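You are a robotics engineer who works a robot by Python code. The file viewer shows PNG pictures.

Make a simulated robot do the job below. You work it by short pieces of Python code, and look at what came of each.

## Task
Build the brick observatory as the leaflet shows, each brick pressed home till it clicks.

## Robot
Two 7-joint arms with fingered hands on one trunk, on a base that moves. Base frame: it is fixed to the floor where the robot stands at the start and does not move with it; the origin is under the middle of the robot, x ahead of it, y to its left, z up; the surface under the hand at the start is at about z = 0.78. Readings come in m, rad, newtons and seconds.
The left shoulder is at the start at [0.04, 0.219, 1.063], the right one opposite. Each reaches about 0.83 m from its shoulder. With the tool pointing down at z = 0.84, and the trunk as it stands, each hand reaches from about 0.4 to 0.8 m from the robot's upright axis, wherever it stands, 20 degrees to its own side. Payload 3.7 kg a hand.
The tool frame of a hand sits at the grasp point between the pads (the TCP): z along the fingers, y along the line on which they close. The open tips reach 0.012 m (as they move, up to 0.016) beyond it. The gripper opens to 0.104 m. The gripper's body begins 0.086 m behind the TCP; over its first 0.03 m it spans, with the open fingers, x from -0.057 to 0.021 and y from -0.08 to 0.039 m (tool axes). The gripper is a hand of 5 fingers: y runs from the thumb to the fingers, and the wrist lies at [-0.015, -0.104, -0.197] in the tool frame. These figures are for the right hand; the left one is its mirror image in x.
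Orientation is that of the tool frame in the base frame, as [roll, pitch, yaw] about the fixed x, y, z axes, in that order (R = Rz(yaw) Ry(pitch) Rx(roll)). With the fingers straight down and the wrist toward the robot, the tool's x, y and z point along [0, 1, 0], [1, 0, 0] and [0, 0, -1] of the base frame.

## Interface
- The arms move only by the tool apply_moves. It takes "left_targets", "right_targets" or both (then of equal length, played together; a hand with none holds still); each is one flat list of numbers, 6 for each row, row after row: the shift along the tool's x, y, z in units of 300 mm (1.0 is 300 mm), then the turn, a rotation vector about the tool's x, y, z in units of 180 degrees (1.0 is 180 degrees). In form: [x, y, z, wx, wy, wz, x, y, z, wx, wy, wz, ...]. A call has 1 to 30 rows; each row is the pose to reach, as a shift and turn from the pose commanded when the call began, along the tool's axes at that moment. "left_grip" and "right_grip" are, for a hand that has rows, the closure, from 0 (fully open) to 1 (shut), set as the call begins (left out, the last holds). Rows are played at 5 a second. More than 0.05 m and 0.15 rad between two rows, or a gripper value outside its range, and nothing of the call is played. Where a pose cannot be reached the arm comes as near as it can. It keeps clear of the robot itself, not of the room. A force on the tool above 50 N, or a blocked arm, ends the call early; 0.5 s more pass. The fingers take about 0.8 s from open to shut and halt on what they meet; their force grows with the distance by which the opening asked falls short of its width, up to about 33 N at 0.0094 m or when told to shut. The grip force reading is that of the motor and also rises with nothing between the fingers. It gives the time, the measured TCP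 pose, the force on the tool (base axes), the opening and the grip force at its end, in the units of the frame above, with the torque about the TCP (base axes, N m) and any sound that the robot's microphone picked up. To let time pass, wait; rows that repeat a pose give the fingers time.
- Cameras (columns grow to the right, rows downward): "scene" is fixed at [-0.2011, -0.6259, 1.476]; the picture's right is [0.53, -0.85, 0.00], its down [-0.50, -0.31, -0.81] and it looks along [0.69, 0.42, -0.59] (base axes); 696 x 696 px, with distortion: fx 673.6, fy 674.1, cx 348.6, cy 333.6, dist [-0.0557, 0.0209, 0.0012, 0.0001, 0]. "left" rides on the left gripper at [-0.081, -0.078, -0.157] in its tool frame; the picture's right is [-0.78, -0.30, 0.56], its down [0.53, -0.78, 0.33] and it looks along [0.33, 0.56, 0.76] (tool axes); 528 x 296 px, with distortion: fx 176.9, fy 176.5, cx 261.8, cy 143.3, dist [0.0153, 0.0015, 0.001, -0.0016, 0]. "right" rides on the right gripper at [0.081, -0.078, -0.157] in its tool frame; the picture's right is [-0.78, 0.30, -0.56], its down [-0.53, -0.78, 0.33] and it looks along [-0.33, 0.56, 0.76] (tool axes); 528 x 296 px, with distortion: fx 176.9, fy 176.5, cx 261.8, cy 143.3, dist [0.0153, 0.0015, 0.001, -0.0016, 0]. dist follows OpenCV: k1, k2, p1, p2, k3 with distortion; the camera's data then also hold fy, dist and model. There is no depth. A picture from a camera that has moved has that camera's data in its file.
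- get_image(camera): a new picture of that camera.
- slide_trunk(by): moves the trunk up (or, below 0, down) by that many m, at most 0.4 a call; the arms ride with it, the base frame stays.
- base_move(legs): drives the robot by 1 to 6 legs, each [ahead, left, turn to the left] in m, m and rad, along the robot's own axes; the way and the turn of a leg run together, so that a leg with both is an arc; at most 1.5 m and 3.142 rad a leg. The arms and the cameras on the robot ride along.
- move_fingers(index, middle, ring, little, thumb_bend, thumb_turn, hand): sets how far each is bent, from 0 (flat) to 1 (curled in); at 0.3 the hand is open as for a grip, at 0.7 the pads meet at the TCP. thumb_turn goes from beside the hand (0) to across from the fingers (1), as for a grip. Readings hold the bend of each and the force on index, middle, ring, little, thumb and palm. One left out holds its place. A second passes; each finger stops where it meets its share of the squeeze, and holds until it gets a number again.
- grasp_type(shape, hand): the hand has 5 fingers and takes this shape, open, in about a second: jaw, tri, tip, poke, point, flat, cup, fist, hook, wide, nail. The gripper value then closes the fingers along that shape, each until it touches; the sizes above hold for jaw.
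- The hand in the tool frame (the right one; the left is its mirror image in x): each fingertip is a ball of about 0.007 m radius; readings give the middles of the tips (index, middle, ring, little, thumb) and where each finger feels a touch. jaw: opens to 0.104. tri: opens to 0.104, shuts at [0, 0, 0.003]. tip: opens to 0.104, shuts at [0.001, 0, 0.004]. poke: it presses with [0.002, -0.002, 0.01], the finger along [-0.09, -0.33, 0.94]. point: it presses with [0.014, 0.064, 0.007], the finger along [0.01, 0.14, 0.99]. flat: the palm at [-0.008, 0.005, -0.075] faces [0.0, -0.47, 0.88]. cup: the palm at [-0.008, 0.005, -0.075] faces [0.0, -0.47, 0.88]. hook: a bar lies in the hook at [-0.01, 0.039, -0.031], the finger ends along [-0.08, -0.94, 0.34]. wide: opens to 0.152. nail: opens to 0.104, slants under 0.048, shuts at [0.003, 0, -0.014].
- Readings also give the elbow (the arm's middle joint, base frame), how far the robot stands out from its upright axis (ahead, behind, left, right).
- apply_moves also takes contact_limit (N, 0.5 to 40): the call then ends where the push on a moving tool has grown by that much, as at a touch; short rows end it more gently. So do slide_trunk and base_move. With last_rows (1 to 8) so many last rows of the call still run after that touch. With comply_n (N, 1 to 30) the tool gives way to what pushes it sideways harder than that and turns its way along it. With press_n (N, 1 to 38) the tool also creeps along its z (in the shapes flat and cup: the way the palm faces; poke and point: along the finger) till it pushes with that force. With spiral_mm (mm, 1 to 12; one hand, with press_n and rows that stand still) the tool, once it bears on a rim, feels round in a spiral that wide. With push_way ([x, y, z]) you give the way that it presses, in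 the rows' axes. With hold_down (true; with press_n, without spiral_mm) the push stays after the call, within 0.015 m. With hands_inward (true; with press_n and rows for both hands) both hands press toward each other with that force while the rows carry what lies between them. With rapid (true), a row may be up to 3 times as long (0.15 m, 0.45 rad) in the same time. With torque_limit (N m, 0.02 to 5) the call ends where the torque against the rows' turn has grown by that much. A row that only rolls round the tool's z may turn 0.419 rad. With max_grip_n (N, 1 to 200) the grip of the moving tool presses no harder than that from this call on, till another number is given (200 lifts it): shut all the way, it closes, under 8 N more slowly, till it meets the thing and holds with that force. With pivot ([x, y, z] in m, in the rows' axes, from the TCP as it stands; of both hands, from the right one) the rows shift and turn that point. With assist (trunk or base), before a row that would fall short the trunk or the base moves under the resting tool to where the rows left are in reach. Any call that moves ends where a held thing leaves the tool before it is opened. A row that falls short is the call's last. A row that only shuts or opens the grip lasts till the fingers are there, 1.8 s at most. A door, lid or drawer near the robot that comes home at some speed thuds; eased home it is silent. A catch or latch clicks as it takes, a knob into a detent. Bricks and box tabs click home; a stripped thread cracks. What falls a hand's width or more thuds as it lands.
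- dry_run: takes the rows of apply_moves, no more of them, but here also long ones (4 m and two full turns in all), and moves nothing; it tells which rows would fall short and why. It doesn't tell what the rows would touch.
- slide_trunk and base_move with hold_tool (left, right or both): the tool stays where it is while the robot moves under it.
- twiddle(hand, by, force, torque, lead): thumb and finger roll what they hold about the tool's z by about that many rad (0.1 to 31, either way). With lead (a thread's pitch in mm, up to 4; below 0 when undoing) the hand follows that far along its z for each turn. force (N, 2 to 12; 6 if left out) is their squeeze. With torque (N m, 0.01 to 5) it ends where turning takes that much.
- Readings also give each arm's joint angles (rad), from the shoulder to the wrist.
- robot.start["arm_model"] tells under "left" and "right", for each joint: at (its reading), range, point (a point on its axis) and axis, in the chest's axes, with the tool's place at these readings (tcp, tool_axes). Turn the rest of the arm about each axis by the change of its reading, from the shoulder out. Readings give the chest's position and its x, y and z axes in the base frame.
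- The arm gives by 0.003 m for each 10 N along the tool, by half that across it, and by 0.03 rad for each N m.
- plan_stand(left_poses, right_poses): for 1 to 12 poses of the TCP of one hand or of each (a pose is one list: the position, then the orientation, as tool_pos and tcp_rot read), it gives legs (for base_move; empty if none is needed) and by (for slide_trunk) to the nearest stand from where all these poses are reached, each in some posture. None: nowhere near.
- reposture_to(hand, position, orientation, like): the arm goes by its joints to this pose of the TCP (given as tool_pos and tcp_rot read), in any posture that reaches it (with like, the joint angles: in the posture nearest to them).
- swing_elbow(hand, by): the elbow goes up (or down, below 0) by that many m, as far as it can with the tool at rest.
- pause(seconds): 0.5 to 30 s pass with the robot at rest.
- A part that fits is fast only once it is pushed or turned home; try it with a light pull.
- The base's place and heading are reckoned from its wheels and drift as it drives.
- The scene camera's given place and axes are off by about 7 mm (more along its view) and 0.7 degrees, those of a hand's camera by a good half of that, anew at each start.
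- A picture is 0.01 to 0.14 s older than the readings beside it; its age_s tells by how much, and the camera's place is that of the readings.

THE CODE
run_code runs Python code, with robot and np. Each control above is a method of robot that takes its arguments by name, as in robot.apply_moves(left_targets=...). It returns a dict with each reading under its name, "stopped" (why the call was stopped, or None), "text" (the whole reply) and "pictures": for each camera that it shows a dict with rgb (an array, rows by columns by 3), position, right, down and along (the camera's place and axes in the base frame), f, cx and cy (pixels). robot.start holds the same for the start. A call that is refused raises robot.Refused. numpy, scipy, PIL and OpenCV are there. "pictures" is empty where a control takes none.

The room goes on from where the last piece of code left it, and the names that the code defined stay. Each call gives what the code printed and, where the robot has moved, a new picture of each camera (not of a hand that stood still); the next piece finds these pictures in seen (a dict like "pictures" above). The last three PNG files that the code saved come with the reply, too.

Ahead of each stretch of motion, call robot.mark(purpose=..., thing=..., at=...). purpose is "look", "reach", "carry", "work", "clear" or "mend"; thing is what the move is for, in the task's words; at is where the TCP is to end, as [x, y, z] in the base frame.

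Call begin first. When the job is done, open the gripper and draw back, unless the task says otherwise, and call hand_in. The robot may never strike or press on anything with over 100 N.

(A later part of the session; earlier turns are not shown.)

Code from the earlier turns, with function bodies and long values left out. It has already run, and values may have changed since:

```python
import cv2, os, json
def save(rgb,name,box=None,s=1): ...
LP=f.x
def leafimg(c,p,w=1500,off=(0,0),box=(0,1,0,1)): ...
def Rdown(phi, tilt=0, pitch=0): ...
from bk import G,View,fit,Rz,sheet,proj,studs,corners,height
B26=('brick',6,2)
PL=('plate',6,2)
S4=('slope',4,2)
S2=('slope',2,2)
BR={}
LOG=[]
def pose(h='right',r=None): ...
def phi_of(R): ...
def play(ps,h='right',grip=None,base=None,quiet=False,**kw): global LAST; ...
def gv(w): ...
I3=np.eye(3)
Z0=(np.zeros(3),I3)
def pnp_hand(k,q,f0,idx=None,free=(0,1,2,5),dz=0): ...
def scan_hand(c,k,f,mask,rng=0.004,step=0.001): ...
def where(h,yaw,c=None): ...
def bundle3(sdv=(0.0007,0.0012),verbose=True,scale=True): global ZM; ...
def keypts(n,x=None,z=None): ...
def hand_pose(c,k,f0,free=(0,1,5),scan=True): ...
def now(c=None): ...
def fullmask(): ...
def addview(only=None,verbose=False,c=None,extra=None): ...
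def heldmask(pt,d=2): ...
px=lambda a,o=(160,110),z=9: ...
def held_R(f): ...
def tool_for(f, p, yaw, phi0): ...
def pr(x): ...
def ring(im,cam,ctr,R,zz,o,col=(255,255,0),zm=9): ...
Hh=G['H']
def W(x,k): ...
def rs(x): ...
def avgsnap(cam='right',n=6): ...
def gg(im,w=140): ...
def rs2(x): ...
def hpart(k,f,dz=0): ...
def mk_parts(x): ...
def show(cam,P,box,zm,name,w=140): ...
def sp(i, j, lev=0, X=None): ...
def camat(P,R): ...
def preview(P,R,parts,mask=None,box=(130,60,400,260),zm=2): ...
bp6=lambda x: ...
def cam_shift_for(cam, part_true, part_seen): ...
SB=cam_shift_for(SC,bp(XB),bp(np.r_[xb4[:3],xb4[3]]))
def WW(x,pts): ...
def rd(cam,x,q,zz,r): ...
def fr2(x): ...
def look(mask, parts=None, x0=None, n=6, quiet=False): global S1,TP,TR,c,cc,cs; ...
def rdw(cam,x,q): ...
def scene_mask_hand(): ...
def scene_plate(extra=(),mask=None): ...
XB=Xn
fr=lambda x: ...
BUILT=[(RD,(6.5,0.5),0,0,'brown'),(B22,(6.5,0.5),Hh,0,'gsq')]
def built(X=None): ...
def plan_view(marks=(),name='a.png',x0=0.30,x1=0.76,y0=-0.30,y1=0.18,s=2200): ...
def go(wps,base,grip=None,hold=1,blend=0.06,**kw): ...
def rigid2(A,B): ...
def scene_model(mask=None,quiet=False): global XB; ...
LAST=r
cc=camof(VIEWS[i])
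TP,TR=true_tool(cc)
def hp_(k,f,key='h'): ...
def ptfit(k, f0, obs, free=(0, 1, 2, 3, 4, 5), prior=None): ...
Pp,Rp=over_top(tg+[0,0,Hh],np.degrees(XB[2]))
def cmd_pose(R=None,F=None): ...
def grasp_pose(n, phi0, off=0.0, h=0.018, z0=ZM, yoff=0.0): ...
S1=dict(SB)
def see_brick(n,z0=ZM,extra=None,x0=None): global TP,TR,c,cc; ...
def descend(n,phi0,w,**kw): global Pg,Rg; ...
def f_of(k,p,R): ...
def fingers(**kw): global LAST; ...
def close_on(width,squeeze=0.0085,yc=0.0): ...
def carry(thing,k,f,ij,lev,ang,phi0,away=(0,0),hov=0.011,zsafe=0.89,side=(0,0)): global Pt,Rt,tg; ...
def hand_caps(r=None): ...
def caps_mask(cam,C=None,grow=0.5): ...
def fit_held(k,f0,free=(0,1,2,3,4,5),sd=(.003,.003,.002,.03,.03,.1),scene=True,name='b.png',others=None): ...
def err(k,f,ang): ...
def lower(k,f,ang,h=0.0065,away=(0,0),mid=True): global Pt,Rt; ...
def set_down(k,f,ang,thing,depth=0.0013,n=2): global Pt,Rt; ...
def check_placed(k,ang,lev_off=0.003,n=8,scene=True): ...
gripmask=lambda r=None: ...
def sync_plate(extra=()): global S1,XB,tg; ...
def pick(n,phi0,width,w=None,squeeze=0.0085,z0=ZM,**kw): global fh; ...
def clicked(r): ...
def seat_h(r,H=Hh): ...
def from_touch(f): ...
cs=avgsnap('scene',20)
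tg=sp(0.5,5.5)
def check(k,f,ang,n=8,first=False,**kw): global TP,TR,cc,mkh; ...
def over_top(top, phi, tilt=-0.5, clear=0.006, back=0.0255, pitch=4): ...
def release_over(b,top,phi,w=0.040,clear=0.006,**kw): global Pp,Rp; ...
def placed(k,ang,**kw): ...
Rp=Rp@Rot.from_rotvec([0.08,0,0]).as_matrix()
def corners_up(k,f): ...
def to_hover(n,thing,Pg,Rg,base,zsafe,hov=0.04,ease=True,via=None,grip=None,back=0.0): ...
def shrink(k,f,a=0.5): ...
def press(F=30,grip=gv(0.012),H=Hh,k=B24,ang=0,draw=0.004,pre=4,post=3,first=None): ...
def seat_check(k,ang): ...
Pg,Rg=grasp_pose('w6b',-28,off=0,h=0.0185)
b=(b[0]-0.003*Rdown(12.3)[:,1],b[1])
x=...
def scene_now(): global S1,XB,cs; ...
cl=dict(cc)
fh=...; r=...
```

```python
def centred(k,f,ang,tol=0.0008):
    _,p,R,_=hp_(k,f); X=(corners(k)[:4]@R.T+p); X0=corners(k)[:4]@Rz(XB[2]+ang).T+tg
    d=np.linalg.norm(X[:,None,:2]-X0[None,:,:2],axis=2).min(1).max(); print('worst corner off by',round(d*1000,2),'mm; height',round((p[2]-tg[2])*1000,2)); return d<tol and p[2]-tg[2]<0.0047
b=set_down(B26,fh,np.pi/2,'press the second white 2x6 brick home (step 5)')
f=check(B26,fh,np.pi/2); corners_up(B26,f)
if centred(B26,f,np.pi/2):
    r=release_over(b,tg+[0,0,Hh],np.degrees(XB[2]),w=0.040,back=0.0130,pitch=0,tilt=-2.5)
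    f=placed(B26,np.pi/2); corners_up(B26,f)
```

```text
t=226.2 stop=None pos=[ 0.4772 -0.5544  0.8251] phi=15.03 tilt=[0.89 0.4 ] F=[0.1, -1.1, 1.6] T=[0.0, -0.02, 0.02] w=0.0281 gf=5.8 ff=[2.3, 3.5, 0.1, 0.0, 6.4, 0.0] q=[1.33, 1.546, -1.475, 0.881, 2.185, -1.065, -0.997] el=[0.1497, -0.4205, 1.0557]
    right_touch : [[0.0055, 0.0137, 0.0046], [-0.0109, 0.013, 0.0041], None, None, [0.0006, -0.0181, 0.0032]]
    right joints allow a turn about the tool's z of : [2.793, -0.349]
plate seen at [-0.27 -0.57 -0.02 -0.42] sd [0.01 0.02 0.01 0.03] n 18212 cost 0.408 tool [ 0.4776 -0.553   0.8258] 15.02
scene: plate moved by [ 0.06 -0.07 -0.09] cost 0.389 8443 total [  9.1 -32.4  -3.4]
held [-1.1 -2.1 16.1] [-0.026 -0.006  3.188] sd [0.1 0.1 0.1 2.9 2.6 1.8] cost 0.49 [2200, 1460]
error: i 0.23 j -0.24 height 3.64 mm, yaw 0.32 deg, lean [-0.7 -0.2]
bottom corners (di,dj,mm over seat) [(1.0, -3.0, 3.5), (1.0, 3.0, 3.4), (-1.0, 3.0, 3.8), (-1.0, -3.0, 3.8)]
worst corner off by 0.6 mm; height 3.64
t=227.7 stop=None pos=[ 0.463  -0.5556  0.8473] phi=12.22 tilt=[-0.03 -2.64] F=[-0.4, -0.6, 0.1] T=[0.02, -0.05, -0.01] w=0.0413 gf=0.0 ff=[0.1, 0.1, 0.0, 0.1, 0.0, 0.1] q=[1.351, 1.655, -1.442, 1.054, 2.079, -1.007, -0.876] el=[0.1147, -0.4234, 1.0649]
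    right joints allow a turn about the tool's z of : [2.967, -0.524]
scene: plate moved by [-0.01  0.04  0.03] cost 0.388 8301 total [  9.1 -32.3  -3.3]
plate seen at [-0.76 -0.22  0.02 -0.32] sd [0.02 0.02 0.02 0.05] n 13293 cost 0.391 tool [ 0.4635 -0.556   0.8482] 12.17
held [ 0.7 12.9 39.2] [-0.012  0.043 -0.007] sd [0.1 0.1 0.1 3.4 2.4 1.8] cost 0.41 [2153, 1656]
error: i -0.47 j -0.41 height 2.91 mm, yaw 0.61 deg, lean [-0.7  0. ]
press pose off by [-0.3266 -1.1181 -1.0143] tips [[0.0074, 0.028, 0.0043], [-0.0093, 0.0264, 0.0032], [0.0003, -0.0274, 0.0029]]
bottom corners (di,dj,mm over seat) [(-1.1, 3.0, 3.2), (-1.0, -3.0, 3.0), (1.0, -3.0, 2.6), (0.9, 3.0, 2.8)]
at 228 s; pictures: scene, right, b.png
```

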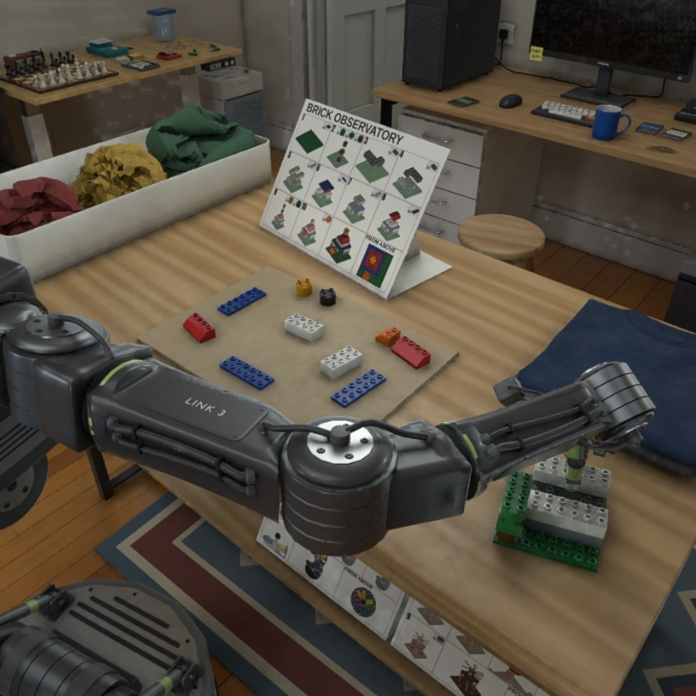

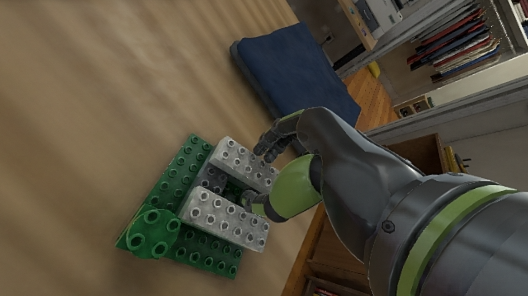

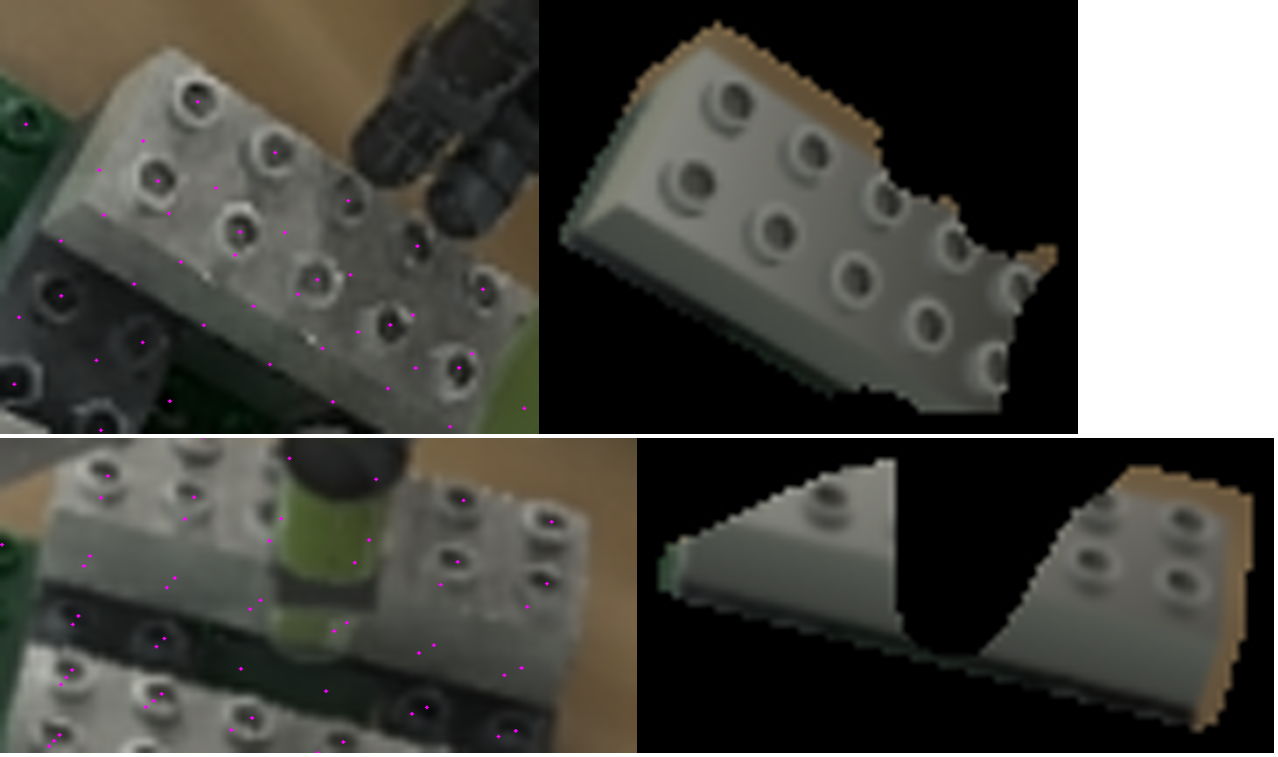

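```python
e=TR.T@(Pp-TP); e[2]=0
r=press(37,k=B26,ang=np.pi/2,first=e,pre=3,post=2)
f=seat_check(B26,np.pi/2)
```

```text
t=229.6 stop=None pos=[ 0.4604 -0.557   0.8392] phi=11.99 tilt=[-1.24 -2.81] F=[-0.1, -1.3, 21.0] T=[0.07, -0.11, -0.04] w=0.0108 gf=0.0 ff=[15.3, 6.2, 0.1, 0.0, 0.1, 0.0] q=[1.328, 1.662, -1.478, 1.049, 2.149, -0.956, -0.922] el=[0.1107, -0.4259, 1.0656]
    left_mean force : [0.08, 0.13, -0.32]
    right_mean force : [1.32, -0.6, 14.38]
    right_touch : [[0.0067, 0.0071, 0.0062], [-0.0085, 0.0049, 0.008], None, None, None]
    right joints allow a turn about the tool's z of : [2.967, -0.524]
plate seen at [-0.99 -0.78  0.01 -0.75] sd [0.02 0.02 0.02 0.04] n 13462 cost 0.391 tool [ 0.4609 -0.5564  0.8398] 11.84
touch over seat [np.float64(4.2), np.float64(3.1)] F in tool [ -1.3  -0.4 -21. ] tips [[0.0085, 0.0073, 0.0023], [-0.0085, 0.0078, 0.0007], [0.0, -0.0129, 0.0035]]
scene: plate moved by [-0.05  0.13  0.06] cost 0.375 8072 total [  9.  -32.2  -3.3]
plate seen at [-0.94 -0.91 -0.06 -0.75] sd [0.02 0.02 0.02 0.04] n 13790 cost 0.397 tool [ 0.4608 -0.5563  0.8398] 11.9
held [-1.  14.5 34. ] [0.034 0.009 0.009] sd [0.1 0.2 0.2 6.3 4.3 3.7] cost 0.485 [1372, 1441]
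error: i -0.06 j 1.13 height -0.03 mm, yaw -0.70 deg, lean [0.2 2.4]
bottom corners (di,dj,mm over seat) [(-1.0, 3.1, 1.7), (-1.0, -2.9, -2.1), (1.0, -2.9, -1.7), (1.0, 3.1, 2.1)]
at 230 s; pictures: scene, right, left, b.png
```

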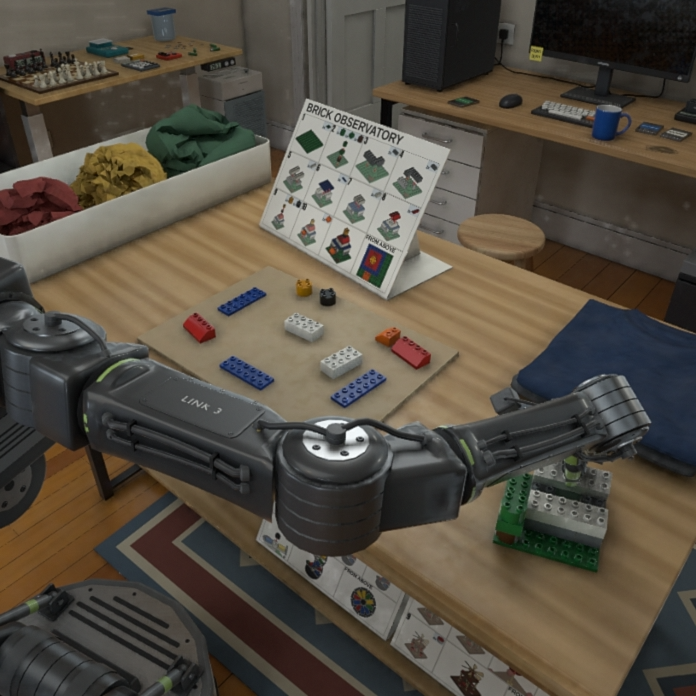

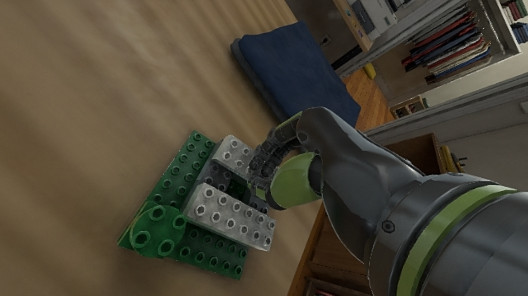

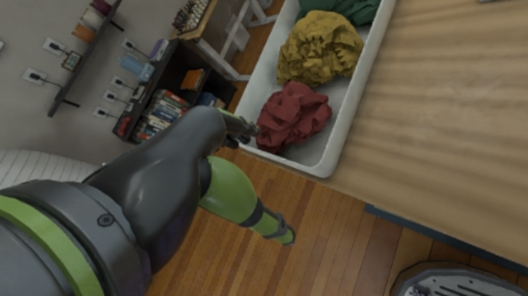

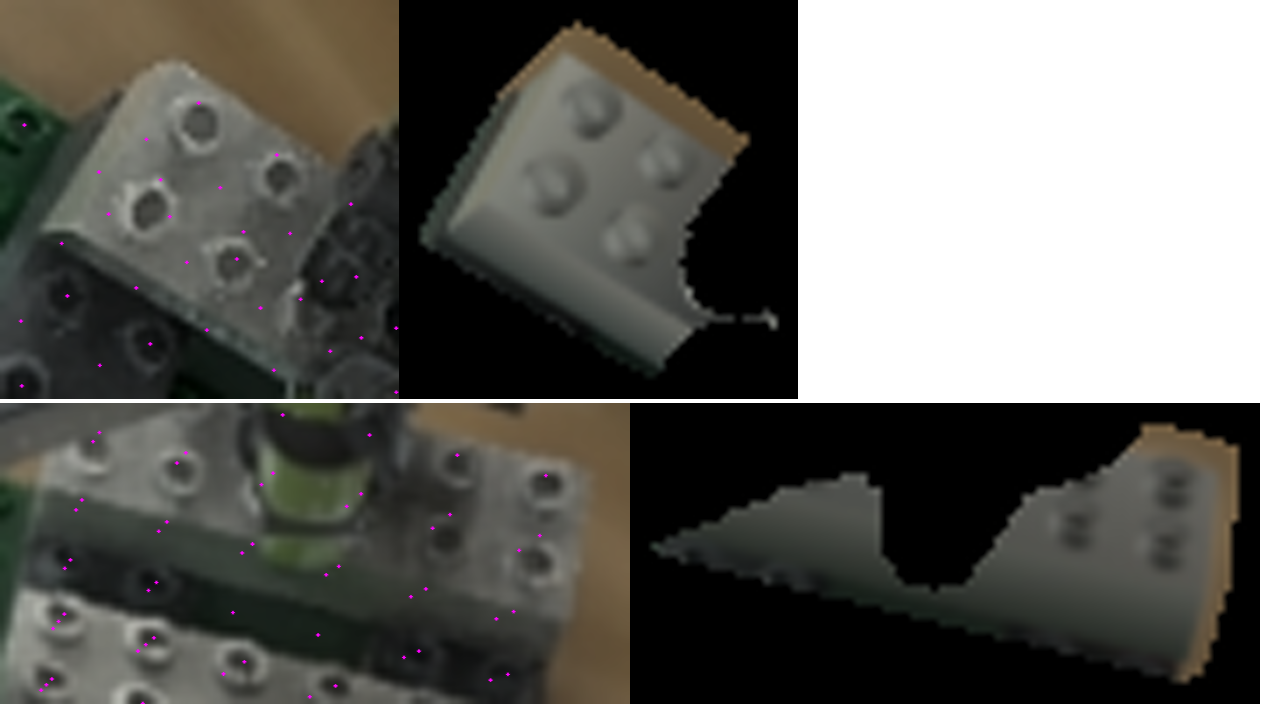

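```python
best=[]
f0=f_of(B26,tg+[0,0,0.003],Rz(XB[2]+np.pi/2))
v=View(cc,built()+[hp_(B26,f0)],3,mask=fullmask(),S=3,roi=[hp_(B26,f0)])
for tx in(-0.05,-0.1,-0.15,-0.2,-0.25):
    for dz in(-0.002,0,0.002):
        g_=f0+[0,0,dz,tx,0,0]; v.keys=None; best.append((v.solve(v.basis(built()+[hp_(B26,g_)]))[-1],tx,dz))
print(sorted(best)[:3]); _,tx,dz=min(best)
f=fit_held(B26,f0+[0,0,dz,tx,0,0],sd=(.002,.003,.004,.2,.06,.04)); err(B26,f,np.pi/2); corners_up(B26,f)
```

```text
[(0.3383913665451239, -0.25, 0), (0.366322889382868, -0.25, -0.002), (0.380004602436807, -0.2, 0.002)]
held [-0.4 14.7 30.3] [-0.272  0.036  0.011] sd [0.1 0.1 0.2 4.2 3.3 2.1] cost 0.396 [1326, 1413]
error: i -0.26 j 0.35 height 3.72 mm, yaw -0.46 deg, lean [-16.4  -2.8]
bottom corners (di,dj,mm over seat) [(-0.9, 3.0, 8.8), (-1.0, -3.0, 7.8), (0.9, -3.0, -1.3), (1.0, 3.0, -0.4)]
at 230 s; pictures: b.png
```

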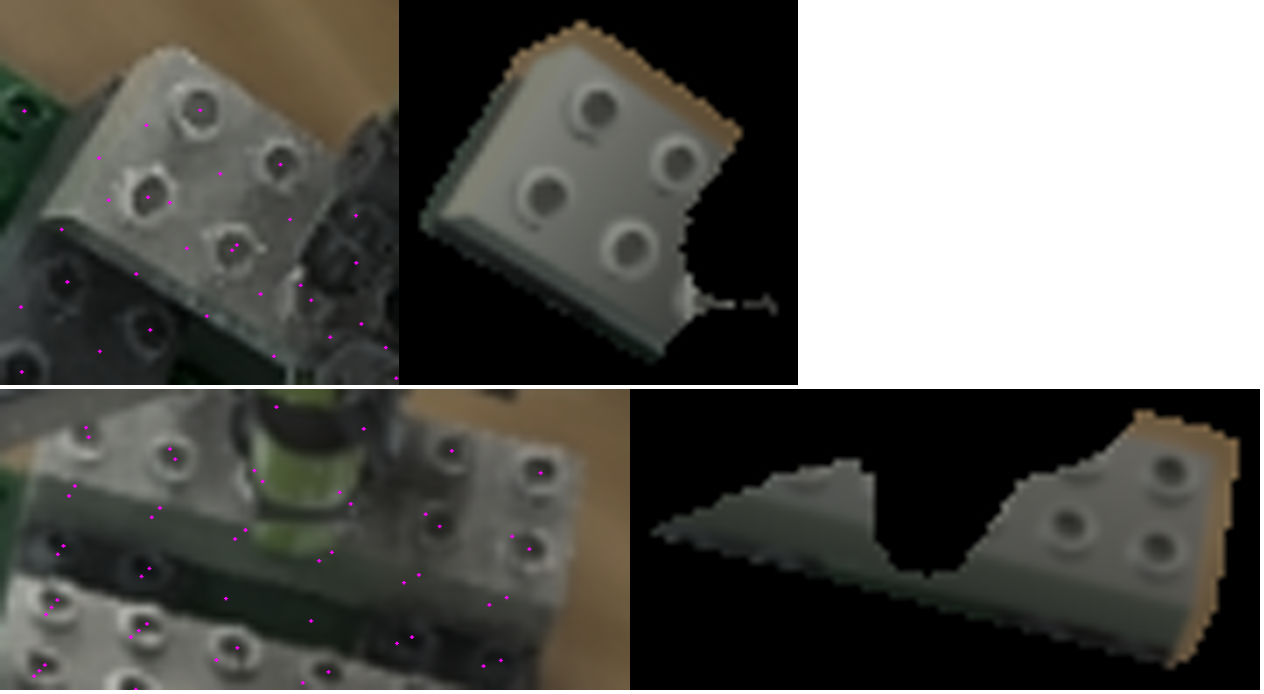

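```python
c=avgsnap('right',6); cs=avgsnap('scene',6)
save(cv2.resize(gg(c['rgb'],140),None,fx=2.5,fy=2.5,interpolation=cv2.INTER_CUBIC),'a.png')
q=proj(SB,np.array([tg]))[0].astype(int)
save(cv2.resize(cs['rgb'][q[1]-90:q[1]+70,q[0]-90:q[0]+110],None,fx=5,fy=5,interpolation=cv2.INTER_CUBIC),'b.png')
print({k:v for k,v in LAST.items() if k.startswith('right')})
print(TP,phi_of(TR),tg,XB,G)
```

```text
{'right_tool_pos': [0.4604, -0.557, 0.8392], 'right_tcp_rot': [3.12, 0.049, 1.779], 'right_wrist_force': [-0.1, -1.3, 21.0], 'right_mean force': [1.32, -0.6, 14.38], 'right_torque': [0.07, -0.11, -0.04], 'right_grip_width': 0.0108, 'right_grip_force': 0.0, 'right_shape': 'tri', 'right_bend': [0.71, 0.71, 0.96, 0.97, 0.66, 1.0], 'right_finger forces': [15.3, 6.2, 0.1, 0.0, 0.1, 0.0], 'right_fingertips': [[0.0085, 0.0073, 0.0023], [-0.0085, 0.0078, 0.0007], [-0.0255, -0.0068, -0.0557], [-0.036, -0.0083, -0.062], [0.0, -0.0129, 0.0035]], 'right_touch': [[0.0067, 0.0071, 0.0062], [-0.0085, 0.0049, 0.008], None, None, None], 'right_joint angles': [1.328, 1.662, -1.478, 1.049, 2.149, -0.956, -0.922], 'right_elbow': [0.1107, -0.4259, 1.0656], "right joints allow a turn about the tool's z of": [2.967, -0.524]}
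[ 0.4608 -0.5563  0.8398] 11.901347341374498 [ 0.4759 -0.5547  0.8062] [ 0.4263 -0.5491  0.2097  0.7809] {'p': 0.015782400000000002, 'H': 0.018938879999999998, 'hp': 0.00631296, 'hb': 0.00631296, 'rs': 0.004636080000000001, 'hs': 0.00414288, 'ri': 0.0029592000000000004, 'lip': 0.0054252, 'gap': 0.0001, 'dh': 0.0034524000000000004}
at 230 s; pictures: a.png, b.png
```

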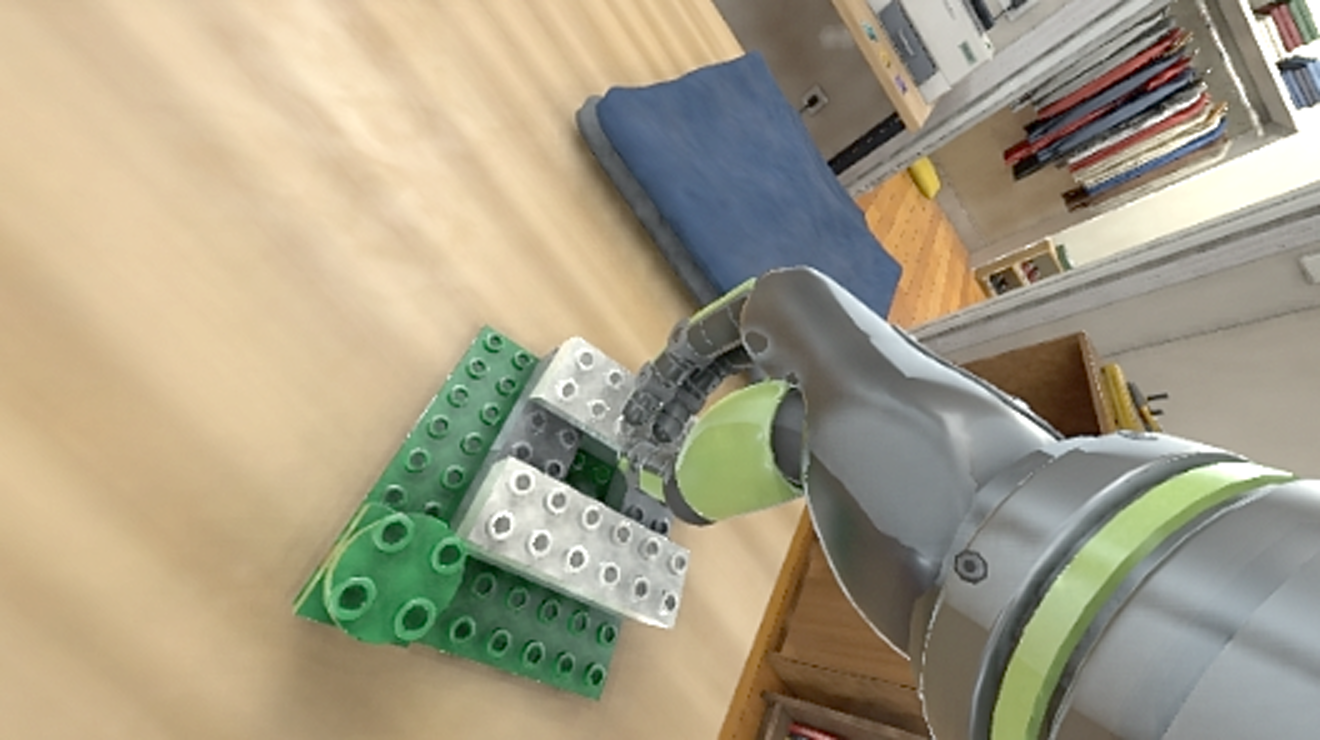

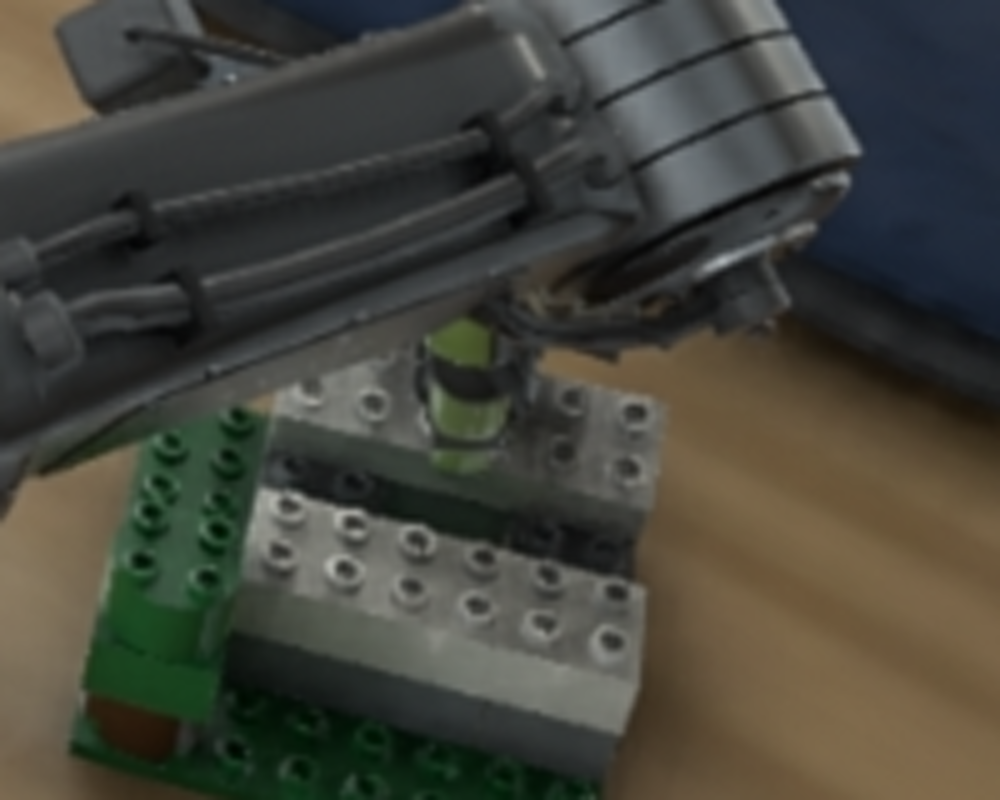

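```python
for r in LOG[-16:]:
    p,R=pose('right',r)
    print(r['time'],p,round(phi_of(R),1),r['right_wrist_force'],r['right_grip_width'],r['right_finger forces'],r.get('heard'),r['stopped'], r['right_touch'][:2])
print(LOG[-1]['text'])
```

```text
194.3 [ 0.4605 -0.572   0.821 ] 12.0 [-0.9, -1.6, 31.2] 0.0396 [9.0, 23.1, 0.1, 0.0, 0.0, 0.0] click None [[0.0064, 0.0319, 0.007], [-0.0096, 0.0315, 0.0096]]
Traceback (most recent call last):
  File "code159", line 3, in <module>
    print(r['time'],p,round(phi_of(R),1),r['right_wrist_force'],r['right_grip_width'],r['right_finger forces'],r.get('heard'),r['stopped'], r['right_touch'][:2])
                                                                                                                                            ~^^^^^^^^^^^^^^^
KeyError: 'right_touch'
at 230 s; pictures: none, as the robot has not moved
```

```python
for r in LOG[-16:]:
    p,R=pose('right',r)
    print(r['time'],p,round(phi_of(R),1),r['right_wrist_force'],r['right_grip_width'],r['right_finger forces'],r.get('heard'),r['stopped'], r.get('right_touch',[None])[:2])
print(LOG[-1]['text'])
print(fh, f if 'f' in globals() else None)
```

```text
194.3 [ 0.4605 -0.572   0.821 ] 12.0 [-0.9, -1.6, 31.2] 0.0396 [9.0, 23.1, 0.1, 0.0, 0.0, 0.0] click None [[0.0064, 0.0319, 0.007], [-0.0096, 0.0315, 0.0096]]
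199.4 [ 0.5002 -0.0554  0.8393] -27.8 [0.3, 0.0, 0.0] 0.0377 [0.1, 0.1, 0.1, 0.1, 0.0, 0.0] None None [None]
200.5 [ 0.4975 -0.0545  0.8039] -27.9 [-0.4, 0.1, -0.3] 0.041 [0.0, 0.0, 0.0, 0.0, 0.0, 0.0] None None [None]
201.7 [ 0.4968 -0.0532  0.8043] -27.9 [1.0, 0.2, 1.7] 0.0279 [3.2, 3.1, 0.1, 0.0, 5.8, 0.1] None None [[0.0065, 0.0162, 0.0054], [-0.0106, 0.016, 0.004]]
207.1 [ 0.4224 -0.5684  0.8317] 14.1 [0.1, -0.3, -0.6] 0.0279 [2.8, 2.7, 0.1, 0.0, 5.6, 0.0] None None [[0.0069, 0.0159, 0.0051], [-0.0113, 0.0147, 0.0053]]
207.8 [ 0.4207 -0.565   0.8305] 13.3 [-0.1, -0.4, 0.0] 0.0279 [2.8, 2.9, 0.1, 0.1, 5.6, 0.0] None None [[0.0065, 0.0153, 0.0051], [-0.0103, 0.0148, 0.0051]]
208.4 [ 0.4206 -0.5645  0.8254] 13.3 [0.5, -0.3, 2.6] 0.0278 [3.2, 3.1, 0.0, 0.0, 5.8, 0.0] None None [[0.0056, 0.0154, 0.0054], [-0.0108, 0.0149, 0.0042]]
209.9 [ 0.4084 -0.5679  0.8479] 12.2 [1.0, -0.3, 0.5] 0.0428 [0.0, 0.1, 0.0, 0.0, 0.0, 0.0] None None [None]
213.2 [ 0.4068 -0.568   0.8365] 11.7 [-1.9, -4.8, 38.1] 0.0123 [19.4, 22.1, 0.0, 0.0, 0.0, 0.0] click None [[0.0095, 0.011, 0.0088], [-0.009, 0.012, 0.0083]]
218.5 [ 0.6421 -0.1028  0.8374] -27.5 [-0.4, 1.1, 0.4] 0.0093 [0.1, 0.0, 0.0, 0.0, 0.1, 0.1] None None [None]
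219.5 [ 0.6442 -0.1021  0.8034] -27.5 [0.1, -0.1, 0.9] 0.043 [0.0, 0.0, 0.0, 0.1, 0.0, 0.0] None None [None]
220.7 [ 0.6442 -0.1017  0.8037] -27.5 [-0.9, -0.2, -0.8] 0.0285 [1.9, 2.5, 0.0, 0.1, 4.5, 0.0] None None [[0.006, 0.0142, 0.0049], [-0.0115, 0.013, 0.0043]]
225.5 [ 0.4801 -0.5519  0.8333] 13.4 [-0.3, 0.7, -0.6] 0.0281 [2.5, 3.7, 0.0, 0.0, 6.0, 0.0] None None [[0.0057, 0.0141, 0.0048], [-0.0109, 0.0142, 0.0051]]
226.2 [ 0.4772 -0.5544  0.8251] 15.0 [0.1, -1.1, 1.6] 0.0281 [2.3, 3.5, 0.1, 0.0, 6.4, 0.0] None None [[0.0055, 0.0137, 0.0046], [-0.0109, 0.013, 0.0041]]
227.7 [ 0.463  -0.5556  0.8473] 12.2 [-0.4, -0.6, 0.1] 0.0413 [0.1, 0.1, 0.0, 0.1, 0.0, 0.1] None None [None]
229.6 [ 0.4604 -0.557   0.8392] 12.0 [-0.1, -1.3, 21.0] 0.0108 [15.3, 6.2, 0.1, 0.0, 0.1, 0.0] None None [[0.0067, 0.0071, 0.0062], [-0.0085, 0.0049, 0.008]]
time: 229.6
left_tool_pos: [0.364, 0.5054, 1.1009]
left_tcp_rot: [3.141, 0.005, 2.279]
left_wrist_force: [-0.6, 0.0, 0.4]
left_mean force: [0.08, 0.13, -0.32]
left_torque: [-0.03, 0.01, -0.01]
left_grip_width: 0.1037
left_grip_force: 0.1
left_shape: jaw
left_bend: [0.3, 0.3, 0.3, 0.3, 0.3, 0.97]
left_finger forces: [0.0, 0.0, 0.0, 0.1, 0.1, 0.1]
left_fingertips: [[-0.0052, 0.0578, 0.003], [0.0111, 0.0587, 0.0044], [0.0284, 0.0601, 0.0001], [0.0432, 0.057, -0.0186], [0.0002, -0.0597, 0.0022]]
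left_joint angles: [2.36, 1.237, -1.593, 2.046, 1.477, -1.962, 1.26]
left_elbow: [0.1018, 0.6287, 1.1507]
right_tool_pos: [0.4604, -0.557, 0.8392]
right_tcp_rot: [3.12, 0.049, 1.779]
right_wrist_force: [-0.1, -1.3, 21.0]
right_mean force: [1.32, -0.6, 14.38]
right_torque: [0.07, -0.11, -0.04]
right_grip_width: 0.0108
right_grip_force: 0.0
right_shape: tri
right_bend: [0.71, 0.71, 0.96, 0.97, 0.66, 1.0]
right_finger forces: [15.3, 6.2, 0.1, 0.0, 0.1, 0.0]
right_fingertips: [[0.0085, 0.0073, 0.0023], [-0.0085, 0.0078, 0.0007], [-0.0255, -0.0068, -0.0557], [-0.036, -0.0083, -0.062], [0.0, -0.0129, 0.0035]]
right_touch: [[0.0067, 0.0071, 0.0062], [-0.0085, 0.0049, 0.008], -, -, -]
right_joint angles: [1.328, 1.662, -1.478, 1.049, 2.149, -0.956, -0.922]
right_elbow: [0.1107, -0.4259, 1.0656]
right joints allow a turn about the tool's z of: [2.967, -0.524]
trunk travel left (down, up): [-0.299, 0.173]
robot x, y, heading: [0.028, 0.1071, 0.103]
stands out: [0.438, 0.401, 0.581, 0.774]
chest position: [0.0259, 0.1075, 1.0612]
chest axes: [[0.995, 0.1003, 0.0018], [-0.1003, 0.995, -0.0021], [-0.002, 0.0019, 1.0]]
[-0.0012 -0.0022  0.0164 -0.0175 -0.0103  3.189 ] [-0.0004  0.0147  0.0303 -0.2725  0.0361  0.0111]
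at 230 s; pictures: none, as the robot has not moved
```

```python
robot.mark(purpose='mend',thing='second white 2x6 brick, level it and press it home',at=(TP+Rdown(12)@[0,0.006,0.003]).tolist())
yv=Rp.T@Rdown(phi_of(Rp))[:,1]
ps=[(yv*0.006*t,I3) for t in(0.33,0.67,1)]+[(yv*0.006,I3)]*2
r=play(ps,base=Z0,press_n=28,push_way=(Rp.T@[0,0,-1.]).round(4).tolist())
print(r['right_touch'],r['right_fingertips'])
look(fullmask()|heldmask((B26,TR.T@(tg-TP),TR.T@Rz(XB[2]+np.pi/2)),5),built,n=3); print(seat_h(r))
f=seat_check(B26,np.pi/2); print(f)
```

```text
t=231.1 stop=None pos=[ 0.4617 -0.555   0.8382] phi=11.71 tilt=[-1.24 -2.98] F=[-8.5, 0.0, 28.1] T=[-0.08, -0.2, 0.04] w=0.011 gf=0.0 ff=[11.1, 20.8, 0.0, 0.0, 0.0, 0.1] q=[1.325, 1.649, -1.48, 1.037, 2.15, -0.951, -0.923] el=[0.1176, -0.4264, 1.0643]
    left_mean force : [-0.05, 0.19, 0.02]
    right_mean force : [-7.85, -0.75, 27.98]
    right_touch : [[0.0064, 0.0147, 0.0061], [-0.0058, 0.0052, 0.0091], None, None, None]
    right joints allow a turn about the tool's z of : [2.967, -0.524]
[[0.0064, 0.0147, 0.0061], [-0.0058, 0.0052, 0.0091], None, None, None] [[0.0076, 0.0114, 0.0038], [-0.0093, 0.0102, 0.0017], [-0.0255, -0.0068, -0.0557], [-0.0374, -0.0078, -0.0619], [-0.0001, -0.0143, 0.0034]]
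plate seen at [-0.47  0.17 -0.12 -0.7 ] sd [0.02 0.02 0.02 0.04] n 13958 cost 0.419 tool [ 0.4621 -0.556   0.8389] 11.89
[np.float64(3.6), np.float64(1.0)]
scene: plate moved by [0.26 0.06 0.  ] cost 0.364 8112 total [  9.3 -32.1  -3.3]
plate seen at [-0.75  0.11 -0.12 -0.68] sd [0.02 0.02 0.02 0.04] n 14226 cost 0.402 tool [ 0.4623 -0.556   0.8389] 11.89
held [-0.2 13.4 31.4] [-0.077  0.034  0.001] sd [0.1 0.1 0.2 4.  3.2 2.2] cost 0.437 [1448, 1405]
error: i -0.28 j 0.28 height 1.71 mm, yaw -0.14 deg, lean [-5.8 -0.2]
bottom corners (di,dj,mm over seat) [(-1.0, 3.0, 4.1), (-1.0, -3.0, 2.4), (1.0, -3.0, -0.7), (1.0, 3.0, 1.0)]
[-0.0002  0.0134  0.0314 -0.0766  0.0337  0.001 ]
at 231 s; pictures: scene, b.png
```

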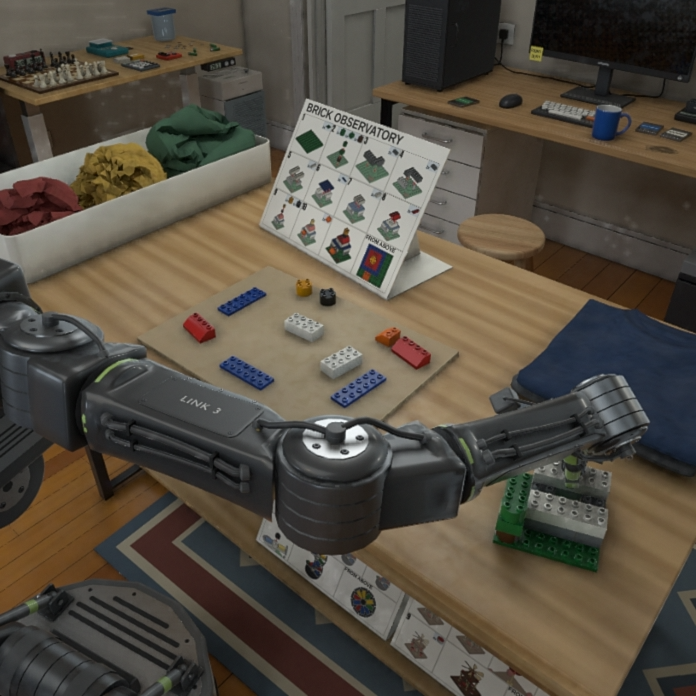

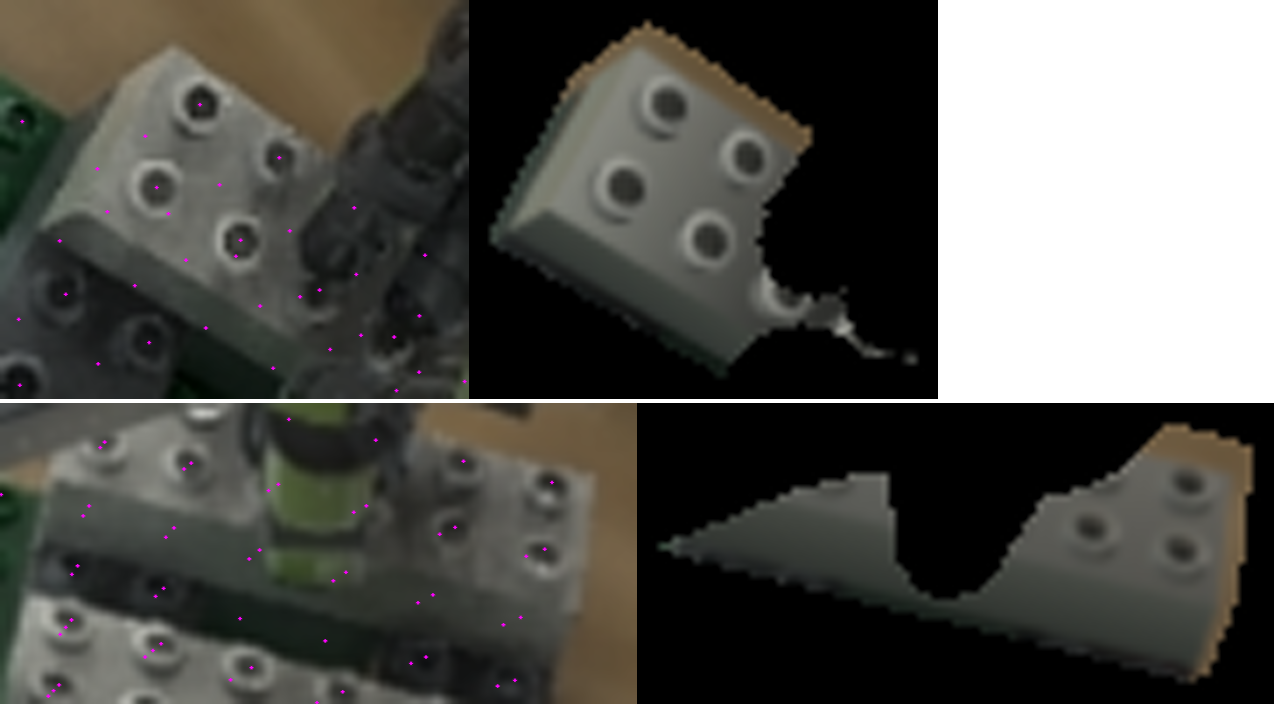

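```python
ps=[(np.zeros(3),I3)]*3
r=play(ps,base=Z0,press_n=37,push_way=(Rp.T@[0,0,-1.]).round(4).tolist())
print(r['right_touch'],r['right_fingertips'],clicked(r))
look(fullmask()|heldmask((B26,TR.T@(tg-TP),TR.T@Rz(XB[2]+np.pi/2)),5),built,n=3); print(seat_h(r))
f=seat_check(B26,np.pi/2); print(f)
```

```text
t=232.0 stop=None pos=[ 0.4637 -0.5558  0.838 ] phi=11.80 tilt=[-1.81 -3.21] F=[-8.5, 1.6, 35.0] T=[-0.07, -0.3, 0.03] w=0.0115 gf=0.1 ff=[8.1, 31.0, 0.0, 0.0, 0.0, 0.0] q=[1.321, 1.646, -1.484, 1.031, 2.164, -0.939, -0.935] el=[0.1183, -0.4241, 1.0643]
    left_mean force : [-0.05, 0.01, 0.03]
    right_mean force : [-8.17, -0.37, 33.65]
    right_touch : [[0.0051, 0.0175, 0.0099], [-0.0065, 0.0087, 0.0099], None, None, None]
    right joints allow a turn about the tool's z of : [2.967, -0.524]
    heard : click
[[0.0051, 0.0175, 0.0099], [-0.0065, 0.0087, 0.0099], None, None, None] [[0.0088, 0.0136, 0.0045], [-0.0091, 0.0121, 0.0034], [-0.0255, -0.0068, -0.0557], [-0.0374, -0.0078, -0.0619], [-0.0001, -0.0143, 0.0034]] True
plate seen at [ 1.19  0.26 -0.33 -0.68] sd [0.02 0.02 0.02 0.04] n 14063 cost 0.399 tool [ 0.4627 -0.5561  0.839 ] 12.07
[np.float64(0.2), np.float64(0.5)]
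scene: plate moved by [ 1.22  0.33 -0.28] cost 0.365 8068 total [ 10.5 -31.8  -3.6]
plate seen at [-0.03 -0.09 -0.06 -0.72] sd [0.02 0.02 0.02 0.04] n 14397 cost 0.399 tool [ 0.4639 -0.5559  0.839 ] 11.8
held [ 0.8 13.8 34.4] [ 0.018  0.072 -0.02 ] sd [0.1 0.1 0.1 3.7 2.7 2. ] cost 0.444 [1577, 1407]
error: i -1.42 j -0.26 height -1.02 mm, yaw 1.17 deg, lean [-0.6 -1. ]
bottom corners (di,dj,mm over seat) [(-1.2, 3.0, -1.5), (-1.0, -3.0, -0.1), (1.0, -3.0, -0.5), (0.8, 3.0, -1.9)]
[ 0.0008  0.0138  0.0344  0.0183  0.0721 -0.0195]
at 232 s; pictures: scene, b.png
```

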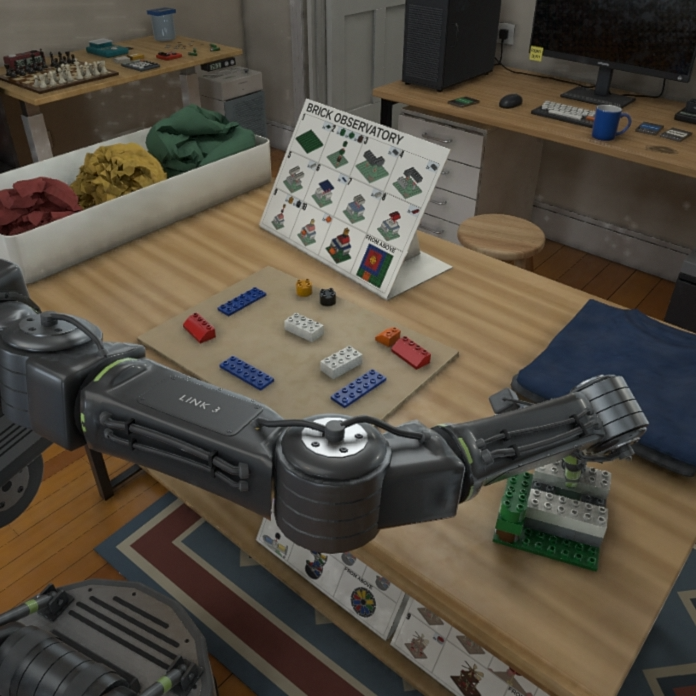

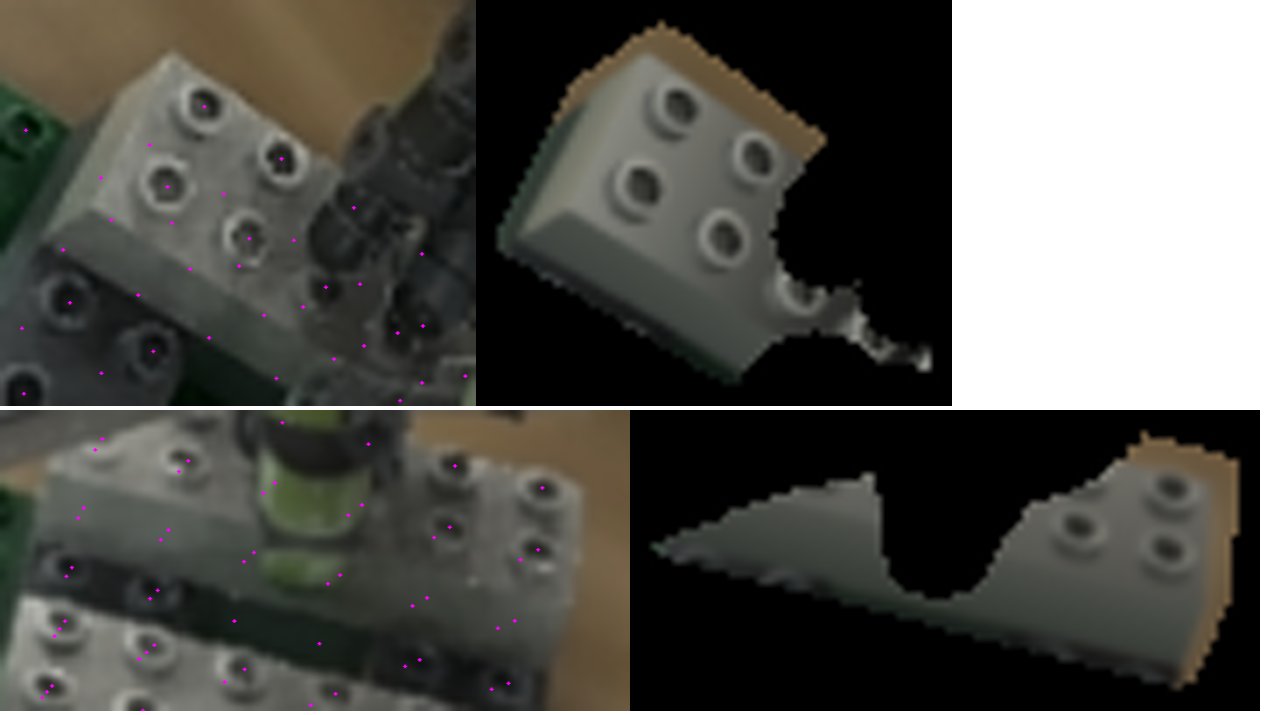

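```python
BUILT.append((B26,(0.5,4.5),Hh,np.pi/2,'w6b'))
rows=[]
for r_ in LOG:
    if r_.get('right_shape') and max(r_['right_finger forces'])<0.5:
        rows.append((r_['right_grip_width'],r_['right_shape'],r_['right_bend'],[r_['right_fingertips'][i] for i in(0,1,4)]))
rows.sort(key=lambda a:a[0]); last=-1
for a in rows:
    if a[0]-last>0.003: print(a); last=a[0]
print(PL,S4,S2,[ (n,BR[n]['k'],BR[n]['x'].round(4)) for n in BR if not BR[n].get('gone')])
marks=[]
for n,ph in(('p1',-12),('p2',84),('p3',-8)):
    P,R=grasp_pose(n,ph,off=0.002); marks.append((P,R,0.104))
plan_view(marks)
```

```text
(0.0044, 'tri', [0.67, 0.68, 0.95, 0.96, 0.68, 1.0], [[0.0082, 0.0098, 0.0038], [-0.0091, 0.0096, 0.0044], [0.0001, -0.0114, 0.003]])
(0.0093, 'tri', [0.67, 0.67, 0.95, 0.96, 0.67, 1.0], [[0.0091, 0.011, 0.0044], [-0.0091, 0.0113, 0.004], [-0.0001, -0.01, 0.0032]])
(0.0124, 'tri', [0.65, 0.66, 0.95, 0.96, 0.65, 1.0], [[0.0078, 0.0125, 0.0046], [-0.0089, 0.013, 0.0045], [-0.0001, -0.0143, 0.0025]])
(0.0156, 'tri', [0.61, 0.62, 0.95, 0.96, 0.62, 1.0], [[0.0097, 0.017, 0.0048], [-0.0078, 0.0155, 0.0047], [-0.0007, -0.0223, 0.0032]])
(0.0211, 'tri', [0.61, 0.61, 0.95, 0.97, 0.62, 1.0], [[0.0079, 0.0183, 0.0042], [-0.0093, 0.0177, 0.0036], [0.0, -0.0179, 0.0031]])
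(0.025, 'tri', [0.6, 0.62, 0.99, 1.0, 0.61, 1.0], [[0.009, 0.0203, 0.0044], [-0.0094, 0.018, 0.0028], [0.0002, -0.0178, 0.0028]])
(0.0293, 'tri', [0.59, 0.59, 0.95, 0.96, 0.58, 1.0], [[0.0094, 0.0208, 0.0041], [-0.0076, 0.021, 0.0044], [-0.0009, -0.0226, 0.0033]])
(0.0355, 'tri', [0.55, 0.55, 0.95, 0.96, 0.56, 1.0], [[0.0094, 0.0256, 0.0037], [-0.009, 0.0265, 0.0038], [-0.0004, -0.0275, 0.0035]])
(0.0395, 'tri', [0.54, 0.54, 0.95, 0.96, 0.54, 1.0], [[0.0094, 0.0288, 0.0036], [-0.0079, 0.0278, 0.0045], [0.0001, -0.029, 0.0037]])
(0.0428, 'tri', [0.54, 0.54, 0.95, 0.97, 0.53, 1.0], [[0.0092, 0.028, 0.0033], [-0.0093, 0.0272, 0.004], [0.0003, -0.0284, 0.0026]])
(0.0472, 'tri', [0.51, 0.51, 0.95, 0.96, 0.52, 1.0], [[0.0086, 0.0307, 0.0046], [-0.009, 0.032, 0.0042], [-0.0007, -0.0329, 0.0036]])
(0.0755, 'tri', [0.41, 0.41, 0.95, 0.96, 0.41, 0.99], [[0.0091, 0.0437, 0.0041], [-0.0089, 0.0435, 0.0049], [0.0001, -0.0451, 0.0037]])
(0.1023, 'tri', [0.31, 0.3, 0.95, 0.96, 0.3, 0.97], [[0.0079, 0.0576, 0.0033], [-0.0092, 0.0585, 0.0038], [0.0003, -0.0599, 0.0011]])
('plate', 6, 2) ('slope', 4, 2) ('slope', 2, 2) [('w4a', ('brick', 4, 2), array([ 0.5376, -0.1535,  2.8688])), ('w4b', ('brick', 4, 2), array([ 0.5865, -0.0427, -1.6512])), ('p1', ('plate', 6, 2), array([ 0.504 , -0.2086,  2.9268])), ('p2', ('plate', 6, 2), array([ 0.4376, -0.0342, -1.6761])), ('p3', ('plate', 6, 2), array([0.5995, 0.1099, 3.0002])), ('black', ('round', 2, 2), array([ 0.6898, -0.024 ,  0.7803])), ('gold', ('round', 2, 2), array([0.6927, 0.0331, 0.7742])), ('r1', ('slope', 4, 2), array([ 0.6235, -0.2369, -1.9161])), ('r2', ('slope', 4, 2), array([ 0.484 ,  0.1125, -1.8969])), ('or', ('slope', 2, 2), array([ 0.6454, -0.1797,  2.9733]))]
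at 232 s; pictures: a.png
```

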